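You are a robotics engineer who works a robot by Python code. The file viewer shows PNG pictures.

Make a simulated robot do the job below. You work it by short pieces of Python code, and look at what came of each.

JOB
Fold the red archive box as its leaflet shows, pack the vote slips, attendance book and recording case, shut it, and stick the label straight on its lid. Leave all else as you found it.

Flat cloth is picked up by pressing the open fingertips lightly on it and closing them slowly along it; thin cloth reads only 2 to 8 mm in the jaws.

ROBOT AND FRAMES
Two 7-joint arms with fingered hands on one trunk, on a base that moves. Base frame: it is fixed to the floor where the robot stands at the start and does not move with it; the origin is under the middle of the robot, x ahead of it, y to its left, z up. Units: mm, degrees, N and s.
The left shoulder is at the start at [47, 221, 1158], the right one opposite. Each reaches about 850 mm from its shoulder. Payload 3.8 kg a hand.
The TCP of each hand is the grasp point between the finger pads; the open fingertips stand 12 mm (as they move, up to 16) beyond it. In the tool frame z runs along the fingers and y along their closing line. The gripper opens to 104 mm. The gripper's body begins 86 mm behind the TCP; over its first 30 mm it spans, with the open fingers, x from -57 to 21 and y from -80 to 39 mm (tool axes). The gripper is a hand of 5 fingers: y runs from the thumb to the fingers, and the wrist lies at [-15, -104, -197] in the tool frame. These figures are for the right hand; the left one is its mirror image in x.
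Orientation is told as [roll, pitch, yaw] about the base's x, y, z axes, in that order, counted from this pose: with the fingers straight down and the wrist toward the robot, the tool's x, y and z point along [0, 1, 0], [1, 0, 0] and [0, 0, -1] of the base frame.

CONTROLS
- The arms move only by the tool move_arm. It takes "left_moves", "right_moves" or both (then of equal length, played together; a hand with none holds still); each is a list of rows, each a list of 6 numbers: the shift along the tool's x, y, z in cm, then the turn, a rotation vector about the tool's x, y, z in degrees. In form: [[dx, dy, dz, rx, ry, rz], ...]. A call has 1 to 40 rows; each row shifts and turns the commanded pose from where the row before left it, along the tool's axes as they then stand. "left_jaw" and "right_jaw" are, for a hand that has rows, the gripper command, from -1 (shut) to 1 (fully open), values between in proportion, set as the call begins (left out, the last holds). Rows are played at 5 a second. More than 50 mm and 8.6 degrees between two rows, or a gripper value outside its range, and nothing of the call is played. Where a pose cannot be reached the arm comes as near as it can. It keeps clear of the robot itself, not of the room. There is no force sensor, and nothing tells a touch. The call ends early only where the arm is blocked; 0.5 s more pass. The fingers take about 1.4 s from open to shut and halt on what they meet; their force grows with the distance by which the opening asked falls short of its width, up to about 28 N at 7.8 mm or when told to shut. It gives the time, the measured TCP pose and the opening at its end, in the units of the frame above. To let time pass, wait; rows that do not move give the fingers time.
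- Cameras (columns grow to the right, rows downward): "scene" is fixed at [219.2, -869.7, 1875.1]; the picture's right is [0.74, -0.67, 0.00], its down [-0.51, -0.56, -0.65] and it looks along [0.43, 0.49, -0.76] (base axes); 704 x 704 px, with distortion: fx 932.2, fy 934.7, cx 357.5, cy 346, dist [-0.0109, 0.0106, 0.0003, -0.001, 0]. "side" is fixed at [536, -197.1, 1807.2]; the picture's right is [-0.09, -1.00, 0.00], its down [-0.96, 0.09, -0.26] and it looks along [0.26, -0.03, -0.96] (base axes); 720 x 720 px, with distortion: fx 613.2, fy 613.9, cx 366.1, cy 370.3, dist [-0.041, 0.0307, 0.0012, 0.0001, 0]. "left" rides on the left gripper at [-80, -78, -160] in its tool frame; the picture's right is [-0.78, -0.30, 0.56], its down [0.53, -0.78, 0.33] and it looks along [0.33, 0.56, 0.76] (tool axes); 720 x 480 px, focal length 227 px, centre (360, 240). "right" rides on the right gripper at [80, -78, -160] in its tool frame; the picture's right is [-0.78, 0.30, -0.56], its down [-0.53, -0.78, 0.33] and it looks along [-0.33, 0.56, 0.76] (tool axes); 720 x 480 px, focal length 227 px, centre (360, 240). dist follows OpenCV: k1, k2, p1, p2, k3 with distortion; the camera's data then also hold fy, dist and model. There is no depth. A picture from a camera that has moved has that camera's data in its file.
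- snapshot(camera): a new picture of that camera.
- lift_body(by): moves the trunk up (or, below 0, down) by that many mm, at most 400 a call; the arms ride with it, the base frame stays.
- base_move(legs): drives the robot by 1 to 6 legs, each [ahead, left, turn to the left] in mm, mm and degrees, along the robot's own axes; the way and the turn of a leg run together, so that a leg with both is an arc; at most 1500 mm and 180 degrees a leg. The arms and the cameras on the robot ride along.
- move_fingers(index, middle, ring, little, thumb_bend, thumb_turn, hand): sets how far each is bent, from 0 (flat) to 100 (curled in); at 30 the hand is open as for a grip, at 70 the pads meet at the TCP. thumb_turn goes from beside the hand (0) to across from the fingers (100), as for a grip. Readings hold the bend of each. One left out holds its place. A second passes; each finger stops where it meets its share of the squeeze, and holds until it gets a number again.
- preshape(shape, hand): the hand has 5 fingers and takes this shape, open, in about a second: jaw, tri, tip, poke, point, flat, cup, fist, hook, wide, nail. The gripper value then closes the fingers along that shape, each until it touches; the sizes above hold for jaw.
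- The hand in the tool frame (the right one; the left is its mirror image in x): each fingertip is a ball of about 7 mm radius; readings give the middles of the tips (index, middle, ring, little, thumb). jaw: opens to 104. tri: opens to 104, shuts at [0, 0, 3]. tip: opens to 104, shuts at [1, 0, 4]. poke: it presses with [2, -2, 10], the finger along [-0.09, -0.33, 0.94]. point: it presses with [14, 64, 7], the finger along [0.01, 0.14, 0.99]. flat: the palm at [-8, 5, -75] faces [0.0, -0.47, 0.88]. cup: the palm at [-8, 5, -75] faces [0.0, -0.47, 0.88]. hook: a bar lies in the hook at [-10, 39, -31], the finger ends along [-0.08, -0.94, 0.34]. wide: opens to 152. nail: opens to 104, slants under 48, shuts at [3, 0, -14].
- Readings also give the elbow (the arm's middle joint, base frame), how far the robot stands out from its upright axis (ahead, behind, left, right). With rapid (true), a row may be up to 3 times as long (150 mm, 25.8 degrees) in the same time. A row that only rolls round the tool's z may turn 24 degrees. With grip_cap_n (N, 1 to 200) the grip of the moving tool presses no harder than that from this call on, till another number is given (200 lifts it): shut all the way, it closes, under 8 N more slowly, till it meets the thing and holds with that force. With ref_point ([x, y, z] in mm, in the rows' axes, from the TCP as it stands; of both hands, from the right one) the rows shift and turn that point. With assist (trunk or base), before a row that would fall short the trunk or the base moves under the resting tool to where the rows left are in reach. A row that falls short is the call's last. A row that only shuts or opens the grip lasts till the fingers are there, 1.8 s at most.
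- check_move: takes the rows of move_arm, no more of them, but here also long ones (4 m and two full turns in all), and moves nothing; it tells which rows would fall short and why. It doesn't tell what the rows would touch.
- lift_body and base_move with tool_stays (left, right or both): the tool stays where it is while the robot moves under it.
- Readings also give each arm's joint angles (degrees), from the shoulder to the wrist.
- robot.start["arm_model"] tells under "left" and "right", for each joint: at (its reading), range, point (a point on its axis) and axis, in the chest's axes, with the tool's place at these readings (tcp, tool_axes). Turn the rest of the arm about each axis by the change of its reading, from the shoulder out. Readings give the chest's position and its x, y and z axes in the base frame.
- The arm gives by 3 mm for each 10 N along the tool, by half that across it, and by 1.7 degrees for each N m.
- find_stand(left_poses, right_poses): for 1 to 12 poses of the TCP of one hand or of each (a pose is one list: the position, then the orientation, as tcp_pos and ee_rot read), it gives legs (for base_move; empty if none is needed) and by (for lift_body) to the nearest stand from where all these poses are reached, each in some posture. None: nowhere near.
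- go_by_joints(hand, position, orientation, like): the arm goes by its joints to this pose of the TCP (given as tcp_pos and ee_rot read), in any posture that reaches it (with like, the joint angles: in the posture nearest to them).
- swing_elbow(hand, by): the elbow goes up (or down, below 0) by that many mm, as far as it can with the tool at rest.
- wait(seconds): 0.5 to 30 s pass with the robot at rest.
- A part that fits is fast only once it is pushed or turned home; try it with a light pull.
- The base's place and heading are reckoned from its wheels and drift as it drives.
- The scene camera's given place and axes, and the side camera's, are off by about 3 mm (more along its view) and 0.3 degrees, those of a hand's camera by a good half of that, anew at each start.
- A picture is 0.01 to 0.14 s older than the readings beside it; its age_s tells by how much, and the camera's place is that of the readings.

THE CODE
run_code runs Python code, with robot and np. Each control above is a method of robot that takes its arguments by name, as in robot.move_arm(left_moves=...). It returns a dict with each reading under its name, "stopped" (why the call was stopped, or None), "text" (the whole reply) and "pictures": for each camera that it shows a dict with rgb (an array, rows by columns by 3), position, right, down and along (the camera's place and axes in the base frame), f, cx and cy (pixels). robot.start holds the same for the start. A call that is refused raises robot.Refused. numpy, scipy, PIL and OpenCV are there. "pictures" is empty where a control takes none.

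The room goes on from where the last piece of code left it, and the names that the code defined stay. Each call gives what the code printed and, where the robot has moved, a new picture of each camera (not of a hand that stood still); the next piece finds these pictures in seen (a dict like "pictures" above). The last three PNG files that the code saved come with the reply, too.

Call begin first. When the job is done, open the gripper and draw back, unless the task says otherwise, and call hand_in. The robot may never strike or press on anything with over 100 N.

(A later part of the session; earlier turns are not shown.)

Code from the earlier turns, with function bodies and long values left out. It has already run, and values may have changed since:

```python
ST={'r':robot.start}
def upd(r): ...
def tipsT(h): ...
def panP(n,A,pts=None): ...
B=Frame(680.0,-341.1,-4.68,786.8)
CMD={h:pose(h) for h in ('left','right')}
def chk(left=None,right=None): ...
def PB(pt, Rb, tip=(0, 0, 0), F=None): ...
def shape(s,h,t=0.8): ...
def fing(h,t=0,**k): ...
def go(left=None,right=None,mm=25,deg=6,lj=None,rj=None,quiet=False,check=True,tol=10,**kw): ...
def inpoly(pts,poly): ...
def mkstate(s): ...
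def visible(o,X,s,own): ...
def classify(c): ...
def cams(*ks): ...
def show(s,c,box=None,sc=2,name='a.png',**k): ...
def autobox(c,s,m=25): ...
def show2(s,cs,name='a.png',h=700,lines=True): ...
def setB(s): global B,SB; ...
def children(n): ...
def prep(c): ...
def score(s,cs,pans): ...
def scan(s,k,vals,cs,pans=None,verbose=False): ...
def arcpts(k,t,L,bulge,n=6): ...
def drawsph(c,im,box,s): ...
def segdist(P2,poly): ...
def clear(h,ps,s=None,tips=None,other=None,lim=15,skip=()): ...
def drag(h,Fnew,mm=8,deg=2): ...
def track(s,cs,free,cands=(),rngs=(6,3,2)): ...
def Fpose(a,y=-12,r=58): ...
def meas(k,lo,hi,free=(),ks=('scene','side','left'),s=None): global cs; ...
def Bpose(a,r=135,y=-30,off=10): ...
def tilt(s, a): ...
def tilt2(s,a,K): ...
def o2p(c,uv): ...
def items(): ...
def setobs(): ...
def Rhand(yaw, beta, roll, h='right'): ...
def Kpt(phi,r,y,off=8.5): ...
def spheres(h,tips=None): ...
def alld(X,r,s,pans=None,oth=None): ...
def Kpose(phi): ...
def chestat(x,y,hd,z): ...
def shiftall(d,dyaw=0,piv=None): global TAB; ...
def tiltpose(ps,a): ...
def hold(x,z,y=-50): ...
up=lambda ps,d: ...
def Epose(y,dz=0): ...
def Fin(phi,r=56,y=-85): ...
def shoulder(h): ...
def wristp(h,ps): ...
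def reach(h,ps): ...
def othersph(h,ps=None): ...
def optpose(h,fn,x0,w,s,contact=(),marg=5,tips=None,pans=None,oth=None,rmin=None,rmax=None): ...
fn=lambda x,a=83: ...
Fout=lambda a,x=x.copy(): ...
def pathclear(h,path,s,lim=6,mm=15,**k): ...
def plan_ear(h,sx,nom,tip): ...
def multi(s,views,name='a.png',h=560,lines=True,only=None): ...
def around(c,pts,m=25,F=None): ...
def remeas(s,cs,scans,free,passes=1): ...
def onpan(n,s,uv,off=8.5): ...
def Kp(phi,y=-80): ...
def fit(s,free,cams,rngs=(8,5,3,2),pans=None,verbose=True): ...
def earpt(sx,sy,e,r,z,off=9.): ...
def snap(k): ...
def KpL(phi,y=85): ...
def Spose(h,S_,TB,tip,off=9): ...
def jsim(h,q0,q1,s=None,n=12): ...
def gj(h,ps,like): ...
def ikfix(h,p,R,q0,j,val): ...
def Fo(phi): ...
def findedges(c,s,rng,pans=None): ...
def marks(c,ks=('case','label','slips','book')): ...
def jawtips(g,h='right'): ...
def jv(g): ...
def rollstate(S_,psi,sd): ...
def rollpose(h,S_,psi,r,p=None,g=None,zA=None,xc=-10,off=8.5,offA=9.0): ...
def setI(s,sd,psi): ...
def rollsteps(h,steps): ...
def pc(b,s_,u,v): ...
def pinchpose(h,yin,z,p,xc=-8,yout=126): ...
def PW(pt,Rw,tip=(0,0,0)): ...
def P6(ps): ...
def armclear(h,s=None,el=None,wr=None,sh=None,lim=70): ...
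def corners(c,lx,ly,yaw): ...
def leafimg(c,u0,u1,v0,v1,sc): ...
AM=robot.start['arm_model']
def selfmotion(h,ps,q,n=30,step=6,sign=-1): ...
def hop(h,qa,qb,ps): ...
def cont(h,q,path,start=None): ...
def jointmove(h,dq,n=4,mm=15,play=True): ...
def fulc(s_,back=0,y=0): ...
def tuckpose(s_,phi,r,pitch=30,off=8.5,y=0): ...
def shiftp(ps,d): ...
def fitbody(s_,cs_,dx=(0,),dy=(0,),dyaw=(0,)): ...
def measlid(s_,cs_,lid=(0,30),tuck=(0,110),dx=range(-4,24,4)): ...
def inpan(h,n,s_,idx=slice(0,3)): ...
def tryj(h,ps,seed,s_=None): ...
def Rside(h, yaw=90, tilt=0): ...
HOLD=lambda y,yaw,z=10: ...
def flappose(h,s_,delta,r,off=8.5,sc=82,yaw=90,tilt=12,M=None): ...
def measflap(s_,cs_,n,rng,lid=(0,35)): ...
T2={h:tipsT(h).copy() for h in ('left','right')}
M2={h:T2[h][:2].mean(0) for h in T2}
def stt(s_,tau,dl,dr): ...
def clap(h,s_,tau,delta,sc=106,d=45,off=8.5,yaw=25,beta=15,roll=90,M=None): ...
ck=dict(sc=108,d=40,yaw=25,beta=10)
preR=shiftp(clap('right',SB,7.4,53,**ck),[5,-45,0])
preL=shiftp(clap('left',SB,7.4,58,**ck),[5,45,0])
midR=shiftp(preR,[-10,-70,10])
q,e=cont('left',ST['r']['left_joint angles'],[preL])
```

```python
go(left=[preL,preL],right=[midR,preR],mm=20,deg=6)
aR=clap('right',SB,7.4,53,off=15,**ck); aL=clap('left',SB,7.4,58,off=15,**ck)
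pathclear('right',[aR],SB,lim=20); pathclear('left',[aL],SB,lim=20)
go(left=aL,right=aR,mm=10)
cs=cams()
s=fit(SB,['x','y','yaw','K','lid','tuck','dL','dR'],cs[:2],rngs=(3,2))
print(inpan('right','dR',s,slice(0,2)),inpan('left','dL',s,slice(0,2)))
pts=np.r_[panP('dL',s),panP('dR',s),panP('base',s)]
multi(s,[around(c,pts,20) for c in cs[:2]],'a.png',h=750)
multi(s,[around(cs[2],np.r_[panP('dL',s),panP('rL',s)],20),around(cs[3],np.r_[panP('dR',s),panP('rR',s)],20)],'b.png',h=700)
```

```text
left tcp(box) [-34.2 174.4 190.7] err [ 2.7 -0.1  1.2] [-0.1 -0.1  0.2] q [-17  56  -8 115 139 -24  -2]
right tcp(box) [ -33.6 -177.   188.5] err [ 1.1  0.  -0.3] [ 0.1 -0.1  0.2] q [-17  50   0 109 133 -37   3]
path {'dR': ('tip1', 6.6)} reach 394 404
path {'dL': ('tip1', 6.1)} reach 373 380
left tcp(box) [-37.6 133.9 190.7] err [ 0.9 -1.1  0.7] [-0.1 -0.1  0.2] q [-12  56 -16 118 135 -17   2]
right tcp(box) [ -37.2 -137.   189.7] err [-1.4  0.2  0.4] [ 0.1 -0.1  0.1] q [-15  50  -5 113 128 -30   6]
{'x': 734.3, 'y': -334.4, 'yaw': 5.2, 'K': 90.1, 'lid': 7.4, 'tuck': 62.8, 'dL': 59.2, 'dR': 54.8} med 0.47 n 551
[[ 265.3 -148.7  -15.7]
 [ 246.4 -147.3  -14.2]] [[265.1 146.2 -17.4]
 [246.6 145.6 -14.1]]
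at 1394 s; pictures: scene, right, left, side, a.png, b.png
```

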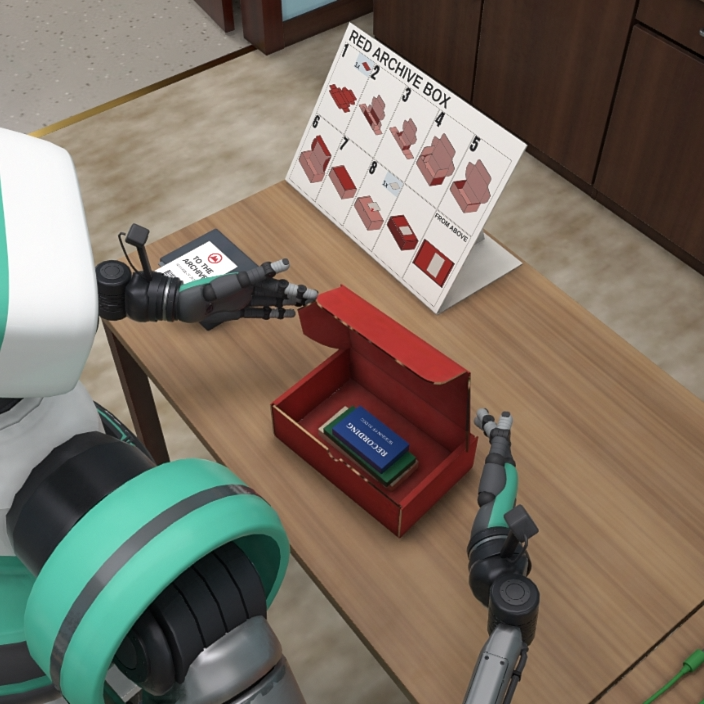

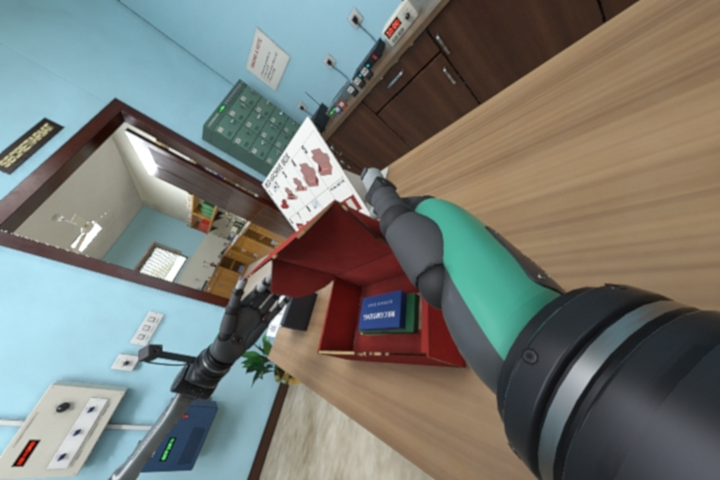

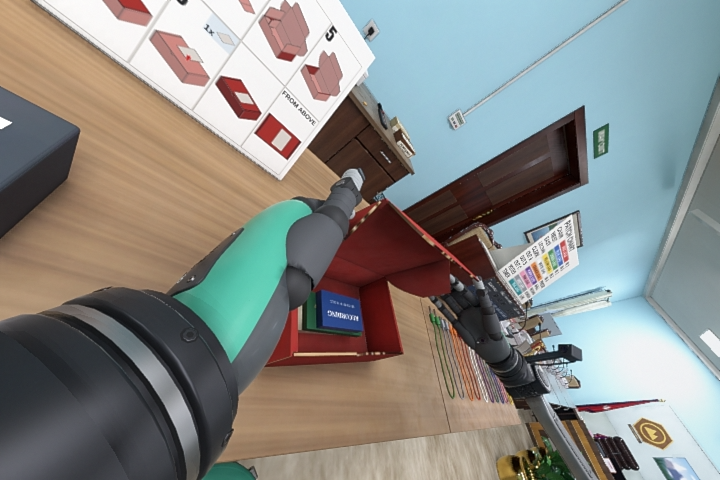

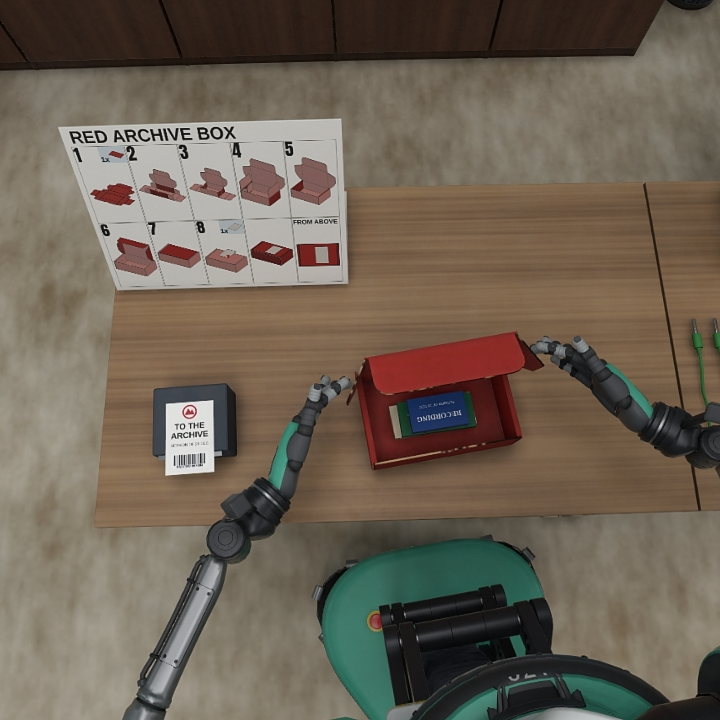

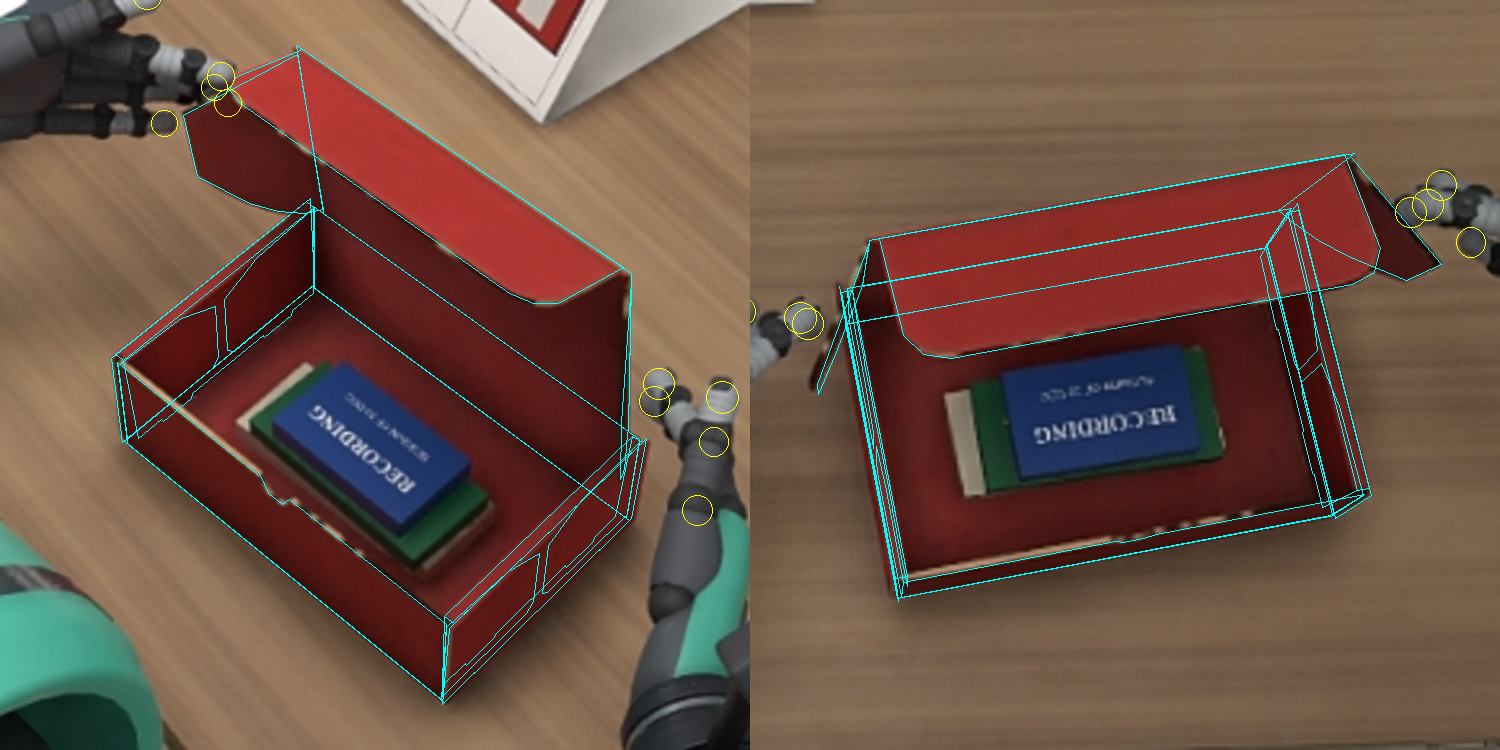

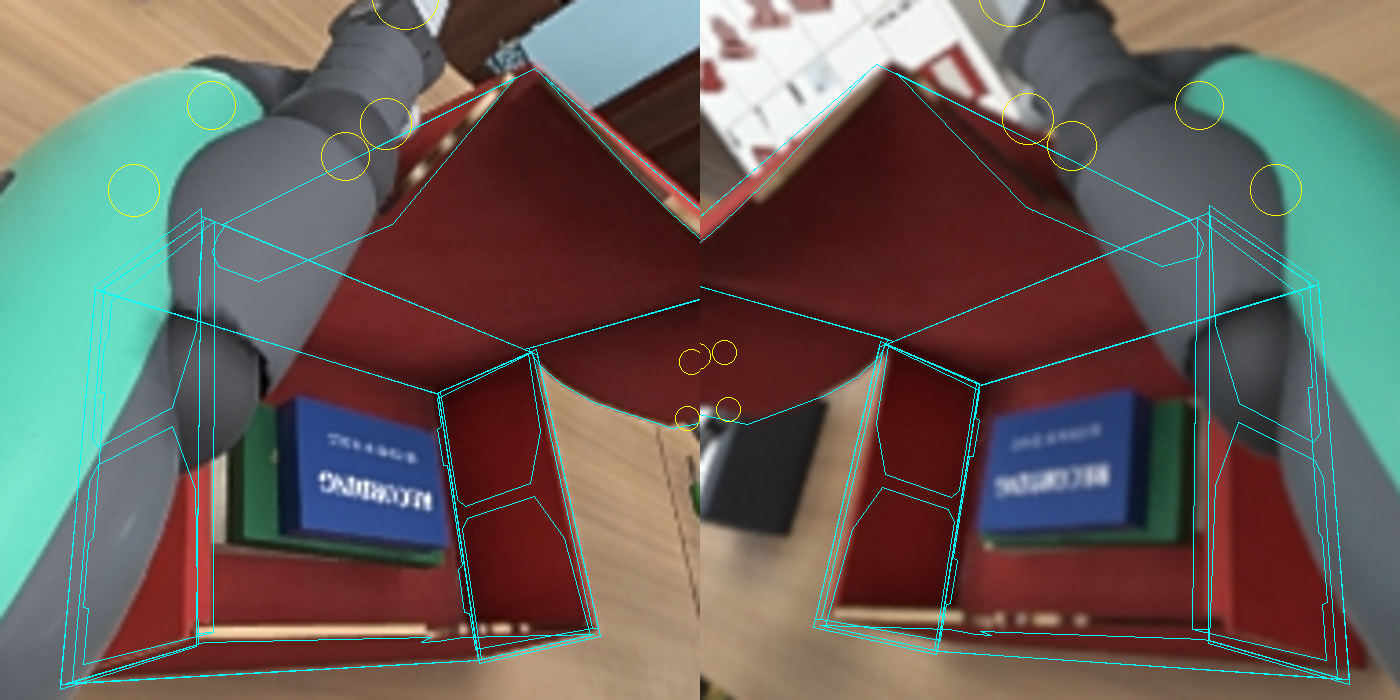

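```python
setB(s)
def impl(h,s_,off=8.3):
    n='dR' if h=='right' else 'dL'
    best=min(np.arange(40,125,.5),key=lambda de:abs(inpan(h,n,dict(s_,**{n:de}),slice(0,2))[:,2].mean()+off))
    q=inpan(h,n,dict(s_,**{n:best}),slice(0,2)); return best,np.round([q[:,0].mean()-147,abs(q[:,1]).mean()-107.5],1).tolist(),np.round(tipsT(h)[:2]-T2[h][:2],1).tolist()
def both(tau,dl,dr,oL=(0,0,0),oR=(0,0,0)):
    return shiftp(clap('left',SB,tau,dl,**ck),oL),shiftp(clap('right',SB,tau,dr,**ck),oR)
def play(seq,mm=4,**k):
    P=[both(*a) for a in seq]; return go(left=[p[0] for p in P],right=[p[1] for p in P],mm=mm,**k)
play([(7.5,59,54),(7.5,69,64),(8,79,75)])
print(impl('left',SB),impl('right',SB))
play([(8.5,88,85),(9,96,95)])
print(impl('left',SB),impl('right',SB))
cs=cams()
s=dict(SB,dL=impl('left',SB)[0],dR=impl('right',SB)[0])
s=fitbody(s,cs[:2],dx=(-4,0,4),dy=(-4,0,4),dyaw=(-2,0,2)); s=scan(s,'lid',np.arange(3,20,1.),cs[:2],pans=['lid','tuck'])
s=fit(s,['x','y','yaw','lid','dL','dR'],cs[:2],rngs=(3,2))
print(impl('left',s),impl('right',s))
pts=np.r_[panP('dL',s),panP('dR',s),panP('base',s)]
multi(s,[around(c,pts,20) for c in cs[:2]],'a.png',h=750)
multi(s,[around(cs[2],pts,10),around(cs[3],pts,10)],'b.png',h=750)
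```

```text
left tcp(box) [-50.2 116.7 187.2] err [ 0.6 -0.4 -0.7] [-0.1 -0.1  0.3] q [-12  55 -19 120 133 -14   2]
right tcp(box) [ -48.7 -121.3  186.7] err [ 1.3 -1.6 -0.3] [ 0.1 -0.1 -0.2] q [-18  50  -6 116 127 -27   6]
(np.float64(77.0), [107.4, 40.2], [[0.0, 0.0, 0.0], [-1.0, 1.2, -2.2]]) (np.float64(72.5), [107.6, 40.8], [[0.0, 0.0, 0.0], [0.4, -0.7, 0.0]])
left tcp(box) [-54.1 106.  185.5] err [ 1.5  0.7 -1. ] [-0.1 -0.1  0.7] q [-12  55 -21 121 131 -11   2]
right tcp(box) [ -54.6 -109.2  183.8] err [ 1.3 -3.1 -1.7] [ 0.  -0.1 -0.5] q [-18  50  -8 118 125 -25   7]
(np.float64(94.0), [106.4, 42.2], [[-1.4, 1.2, -1.4], [0.4, -2.5, 2.3]]) (np.float64(90.5), [105.1, 42.2], [[1.8, 1.5, 0.4], [-1.9, -1.3, 1.0]])
{'x': 731.3, 'y': -335.3, 'yaw': 4.5, 'lid': 7.4, 'dL': 94.8, 'dR': 89.6} med 0.47 n 511
(np.float64(93.0), [106.2, 40.5], [[-1.4, 1.2, -1.4], [0.4, -2.5, 2.3]]) (np.float64(91.5), [104.5, 37.7], [[1.8, 1.5, 0.4], [-1.9, -1.3, 1.0]])
at 1400 s; pictures: scene, right, left, side, a.png, b.png
```

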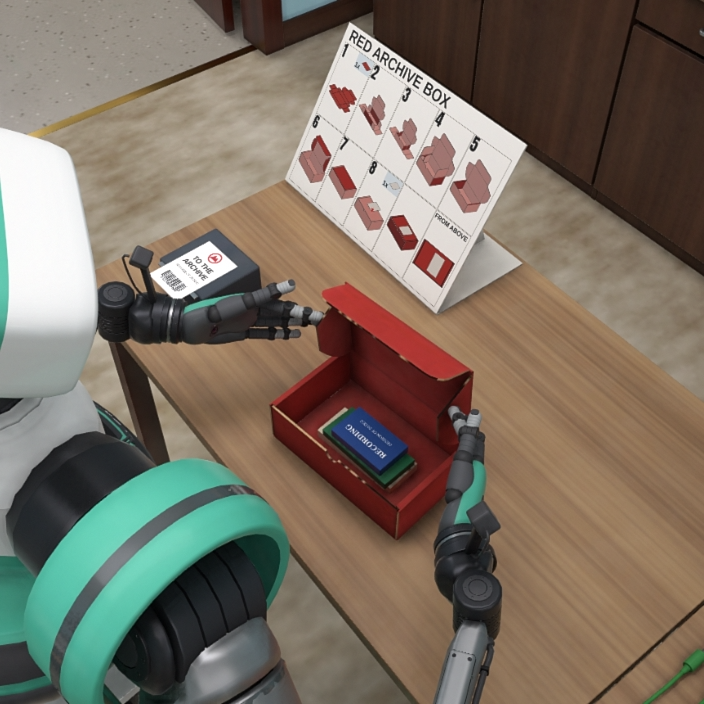

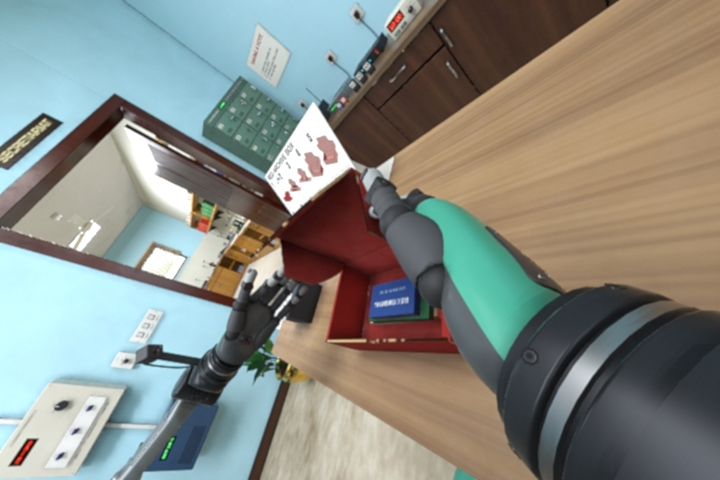

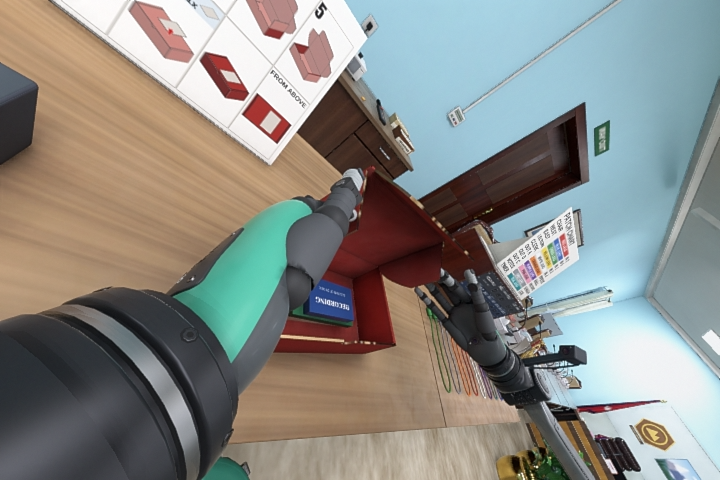

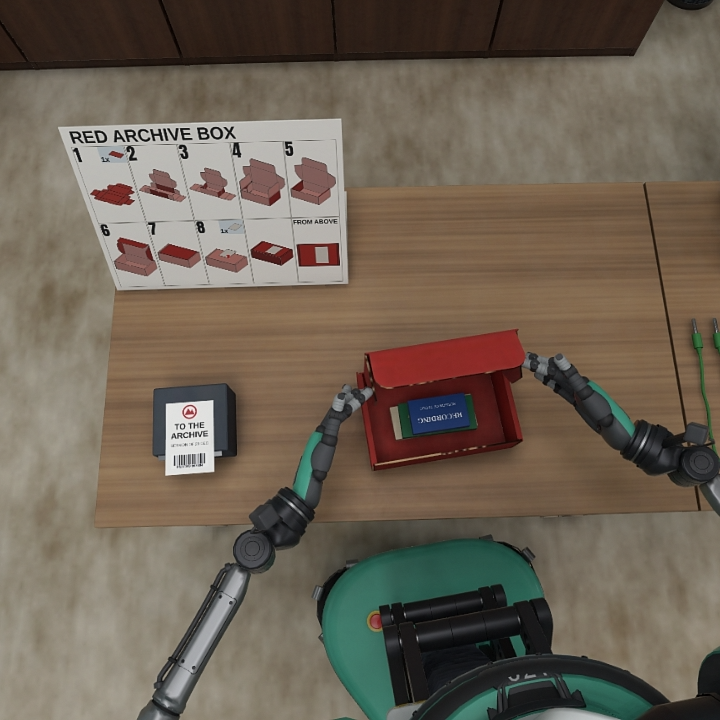

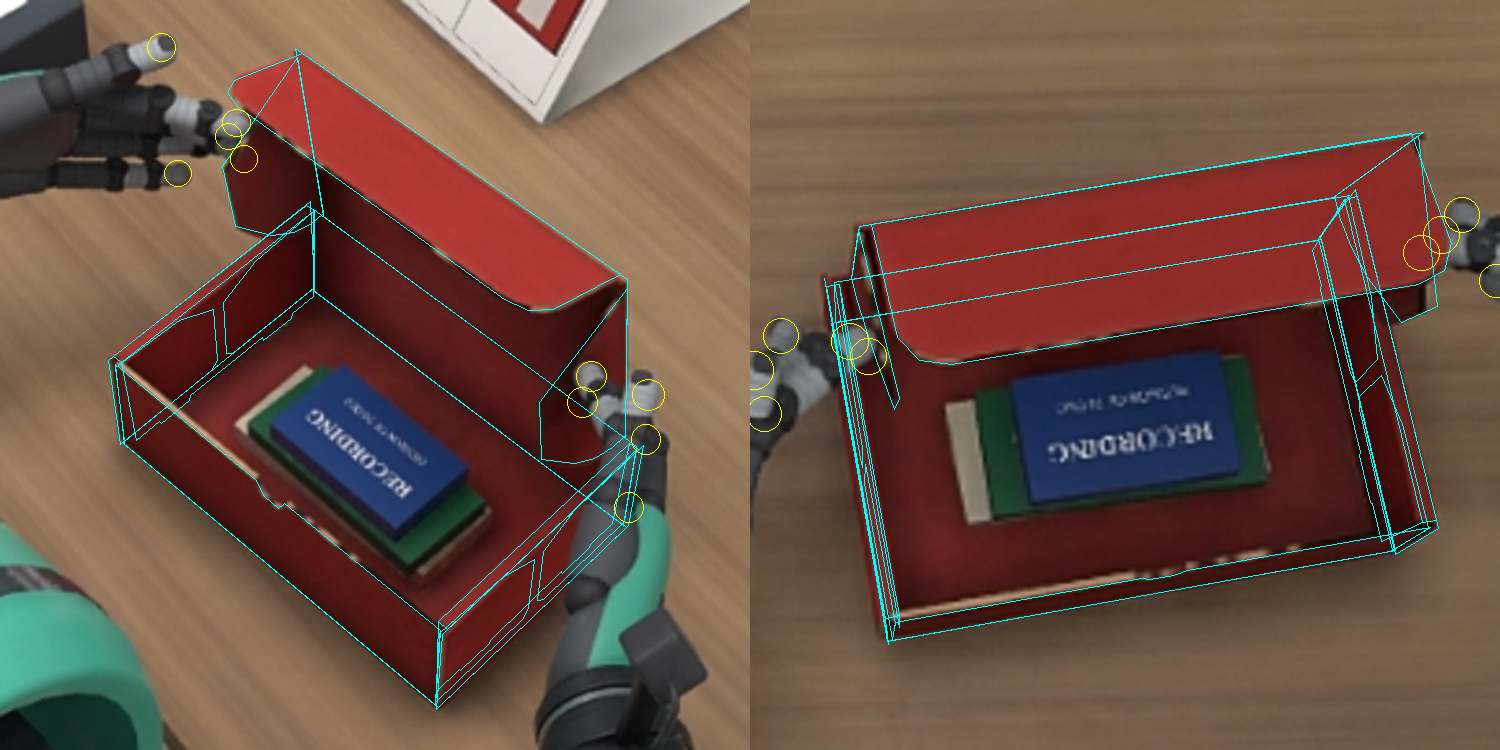

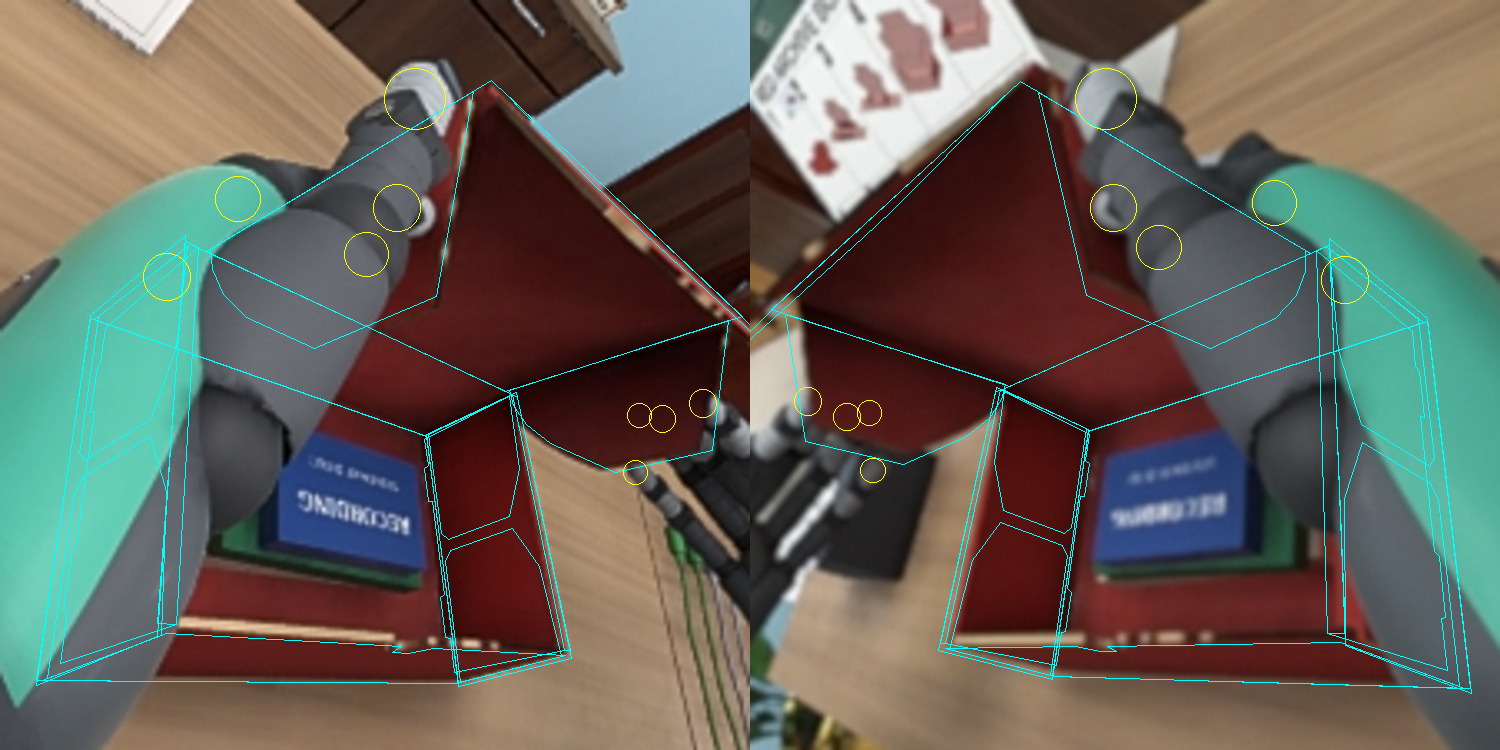

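```python
def look(s_,tau_rng,dx=(-8,-4,0,4),name=True):
    global cs
    cs=cams()
    s_=fitbody(s_,cs[:2],dx=dx,dy=(-3,0,3),dyaw=(-2,0,2)); s_=scan(s_,'lid',np.arange(*tau_rng,1.),cs[:2],pans=['lid','tuck'],verbose=True)
    s_=fit(s_,['x','y','yaw','K','lid','tuck','dL','dR'],cs[:2],rngs=(3,2))
    F_=mkstate(s_)[0]; pts=np.r_[panP('dL',s_),panP('dR',s_),panP('base',s_),panP('tuck',s_)]
    multi(s_,[around(c,pts,20,F_) for c in cs[:2]],'a.png',h=750)
    multi(s_,[around(c,pts,10,F_) for c in cs[2:]],'b.png',h=750)
    return s_
play([(12,96,98),(18,96,99),(24,96,99),(30,96,99)],mm=5)
s=look(s,(8,36))
print(impl('left',s),impl('right',s))
```

```text
left tcp(box) [-88.4 105.7 159.6] err [-0.6  0.4  0.2] [-0.1 -0.1  0.2] q [-22  49 -15 121 130 -16  -5]
right tcp(box) [ -88.4 -101.9  157.3] err [-0.1  1.4 -1. ] [ 0.1 -0.1 -0.2] q [-25  45  -6 118 127 -27  -2]
lid [(8, 83), (9, 45), (10, 26), (21, 21), (11, 18)]
{'x': 731.3, 'y': -335.6, 'yaw': 4.4, 'K': 90.0, 'lid': 6.2, 'tuck': 62.3, 'dL': 93.7, 'dR': 87.7} med 0.47 n 458
(np.float64(93.0), [84.2, 80.6], [[-1.7, -3.0, 2.2], [-0.8, 0.2, -0.3]]) (np.float64(95.0), [80.2, 74.9], [[0.3, 4.4, -3.2], [-1.4, -1.1, 0.3]])
at 1403 s; pictures: scene, right, left, side, a.png, b.png
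```

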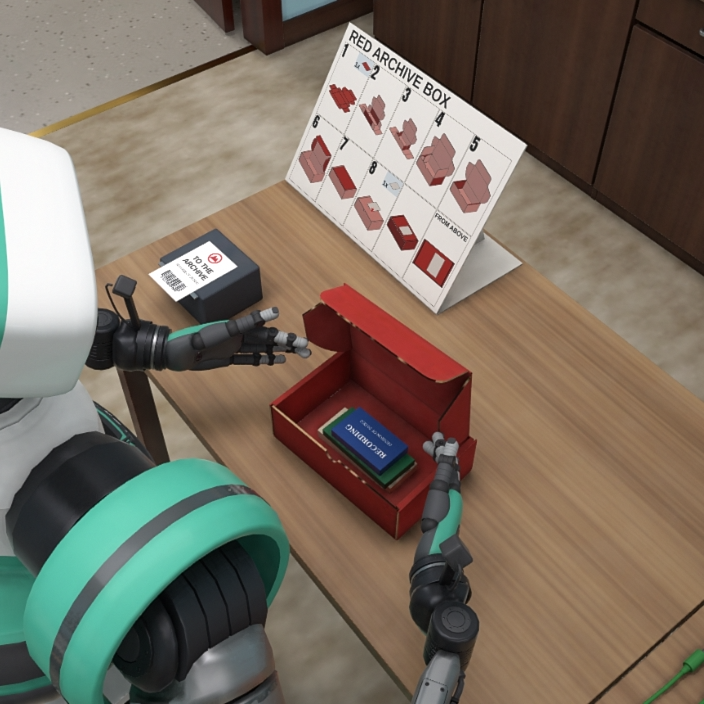

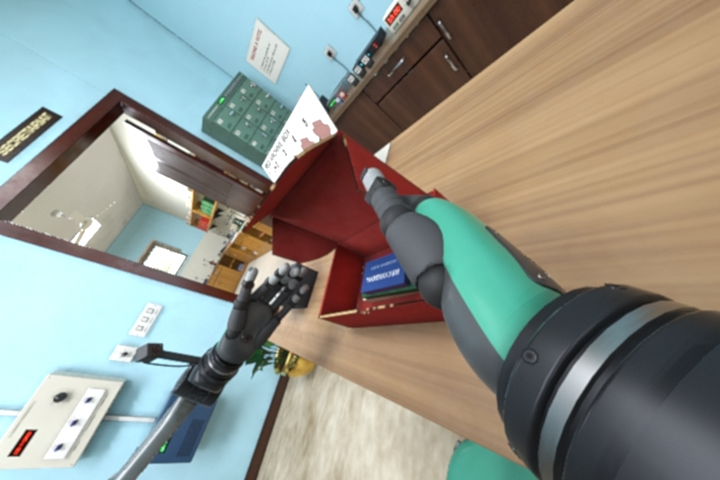

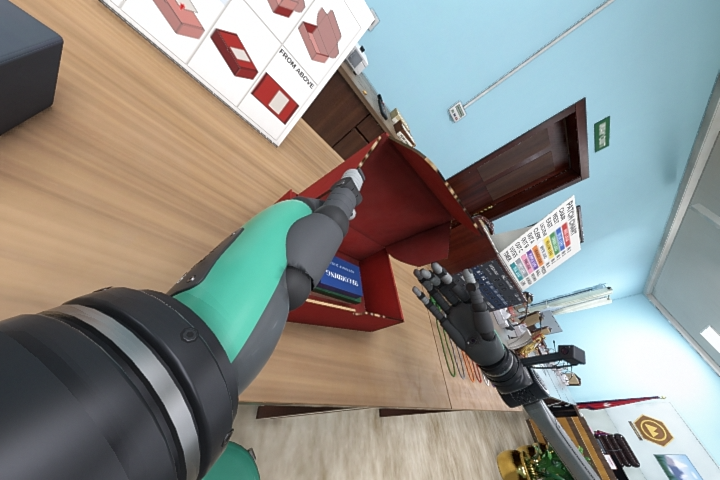

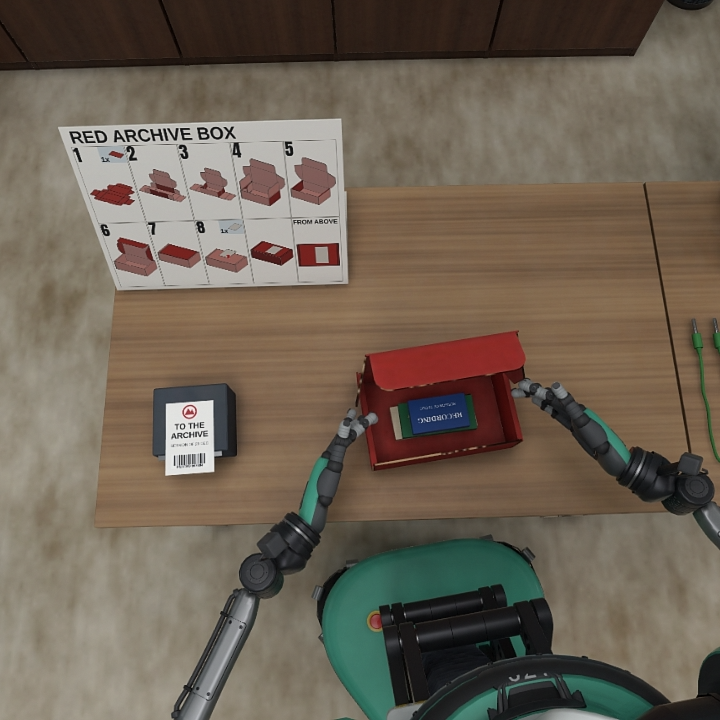

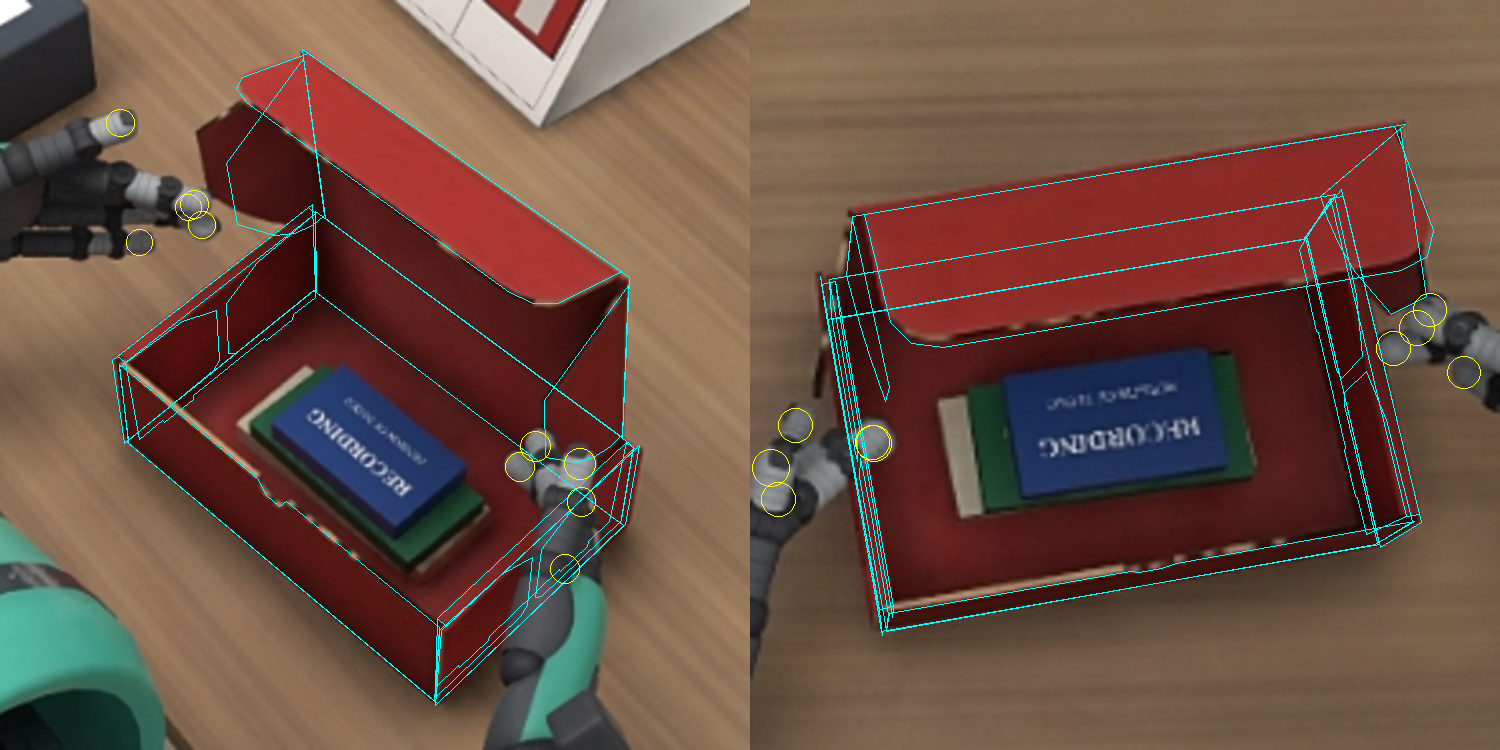

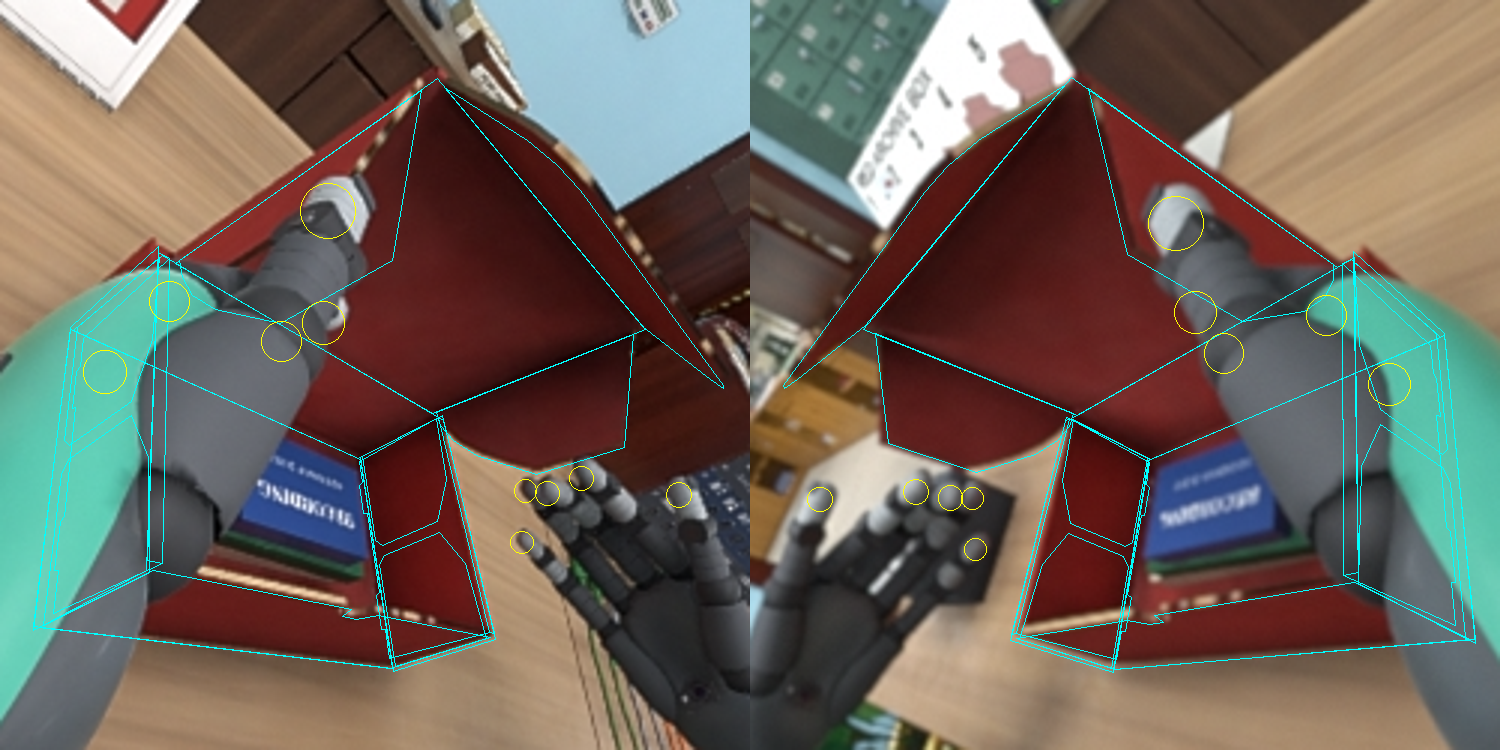

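```python
go(left=[shiftp(CMD['left'],[-10,25,0]),shiftp(CMD['left'],[0,75,15])],right=[shiftp(CMD['right'],[-10,-25,0]),shiftp(CMD['right'],[0,-75,15])],mm=10)
fing('right',0.3,index=12,middle=8,ring=0,little=0)
fing('left',0.6,index=12,middle=8,ring=0,little=0)
def meantips(h,n=4):
    return np.mean([np.array(upd(robot.wait(seconds=0.5))[h+'_fingertips']) for i in range(n)],0)
print(tipsT('right'),tipsT('left'),ST['r']['left_bend'],ST['r']['right_bend'])
cs=cams()
s=fitbody(s,cs[:2],dx=(-4,0,4),dy=(-3,0,3),dyaw=(-2,0,2)); s=scan(s,'lid',np.arange(0,20,1.),cs[:2],pans=['lid','tuck'],verbose=True)
s=scan(s,'dL',np.arange(45,100,1.5),cs,verbose=True); s=scan(s,'dR',np.arange(45,100,1.5),cs,verbose=True)
s=fit(s,['x','y','yaw','K','lid','tuck','dL','dR'],cs[:2],rngs=(3,2))
pts=np.r_[panP('dL',s),panP('dR',s),panP('base',s),panP('tuck',s)]
multi(s,[around(c,pts,20) for c in cs[:2]],'a.png',h=750)
```

```text
left tcp(box) [-87.7 180.5 174.7] err [0.1 0.1 0.3] [-0.1 -0.1  0.2] q [-32  51   2 120 139 -27  -8]
right tcp(box) [ -89.5 -178.9  172.7] err [-1.2 -0.7 -0.6] [ 0.1 -0.1 -0.2] q [-31  46   9 114 133 -39  -3]
Traceback (most recent call last):
  File "code193", line 2, in <module>
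    fing('right',0.3,index=12,middle=8,ring=0,little=0)
    ~~~~^^^^^^^^^^^^^^^^^^^^^^^^^^^^^^^^^^^^^^^^^^^^^^^
  File "code12", line 70, in fing
    if t: r=upd(robot.wait(seconds=t))
                ~~~~~~~~~~^^^^^^^^^^^
Refused: 0.3 is not a number from 0.5 to 30
at 1406 s; pictures: scene, right, left, side
```

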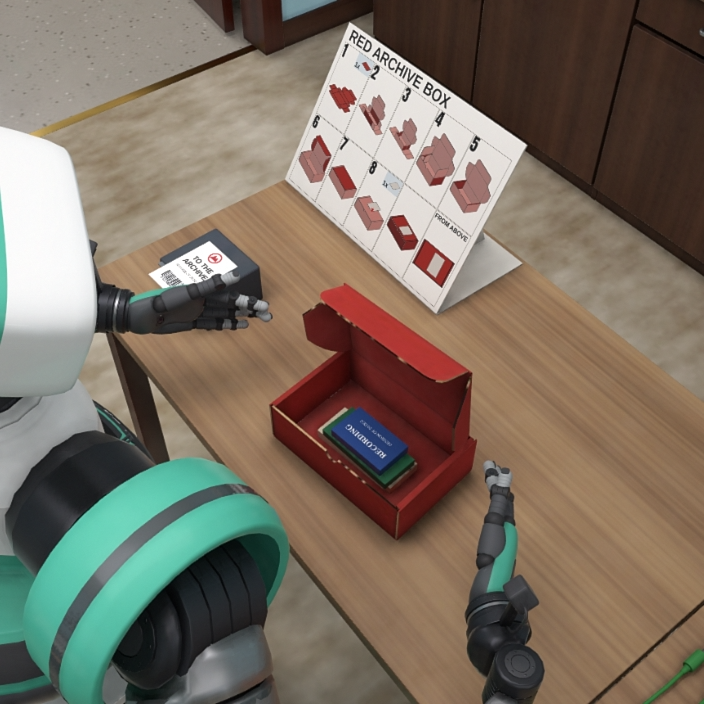

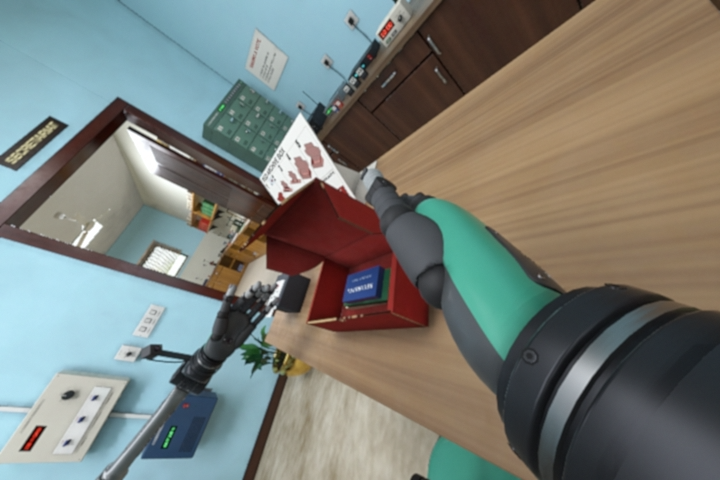

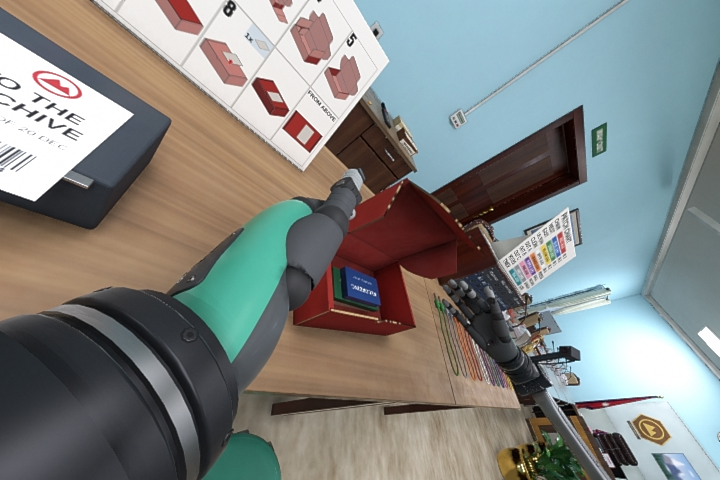

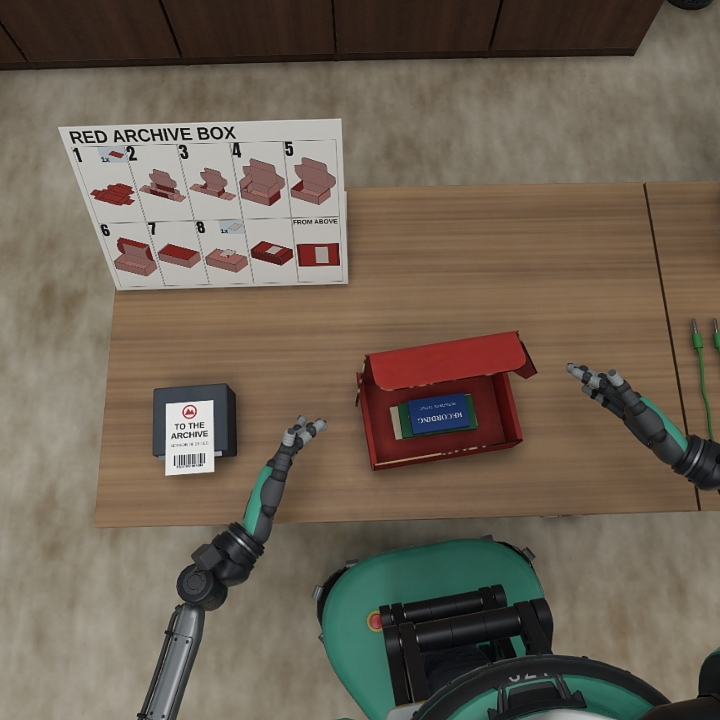

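```python
fing('left',0.6,index=12,middle=8,ring=0,little=0)
def meantips(h,n=4):
    return np.mean([np.array(upd(robot.wait(seconds=0.5))[h+'_fingertips']) for i in range(n)],0)
print(tipsT('right'),tipsT('left'),ST['r']['left_bend'],ST['r']['right_bend'])
cs=cams()
s=fitbody(s,cs[:2],dx=(-4,0,4),dy=(-3,0,3),dyaw=(-2,0,2)); s=scan(s,'lid',np.arange(0,20,1.),cs[:2],pans=['lid','tuck'],verbose=True)
s=scan(s,'dL',np.arange(45,100,1.5),cs,verbose=True); s=scan(s,'dR',np.arange(45,100,1.5),cs,verbose=True)
s=fit(s,['x','y','yaw','K','lid','tuck','dL','dR'],cs[:2],rngs=(3,2))
pts=np.r_[panP('dL',s),panP('dR',s),panP('base',s),panP('tuck',s)]
multi(s,[around(c,pts,20) for c in cs[:2]],'a.png',h=750)
multi(s,[around(cs[3],[panP('dL',s)[0],panP('dL',s)[3],panP('dL',s)[1]],14),around(cs[2],[panP('dR',s)[0],panP('dR',s)[3],panP('dR',s)[1]],14)],'b.png',h=700,lines=False)
```

```text
[[  8.8  80.6  -9.3]
 [-10.8  94.2  -9.6]
 [-33.3  98.5 -23.3]
 [-54.9  76.2 -35.7]
 [ 40.9  56.7 -47.3]] [[ -8.9  82.7 -10.9]
 [ 11.1  95.4  -9.1]
 [ 33.5  99.  -26.2]
 [ 55.   76.3 -38.6]
 [-39.9  57.5 -46.7]] [12.0, 8.0, 0.0, 0.0, 71.0, 3.0] [13.0, 8.0, 0.0, 0.0, 34.0, 6.0]
lid [(6, 140), (7, 113), (5, 100), (8, 71), (9, 40)]
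dL [(69, 50), (72, 50), (73, 49), (70, 48), (75, 46)]
dR [(66, 59), (70, 56), (69, 56), (67, 55), (72, 54)]
{'x': 731.3, 'y': -335.5, 'yaw': 4.4, 'K': 90.4, 'lid': 4.8, 'tuck': 62.8, 'dL': 69.4, 'dR': 69.5} med 0.48 n 576
at 1408 s; pictures: scene, side, a.png, b.png
```

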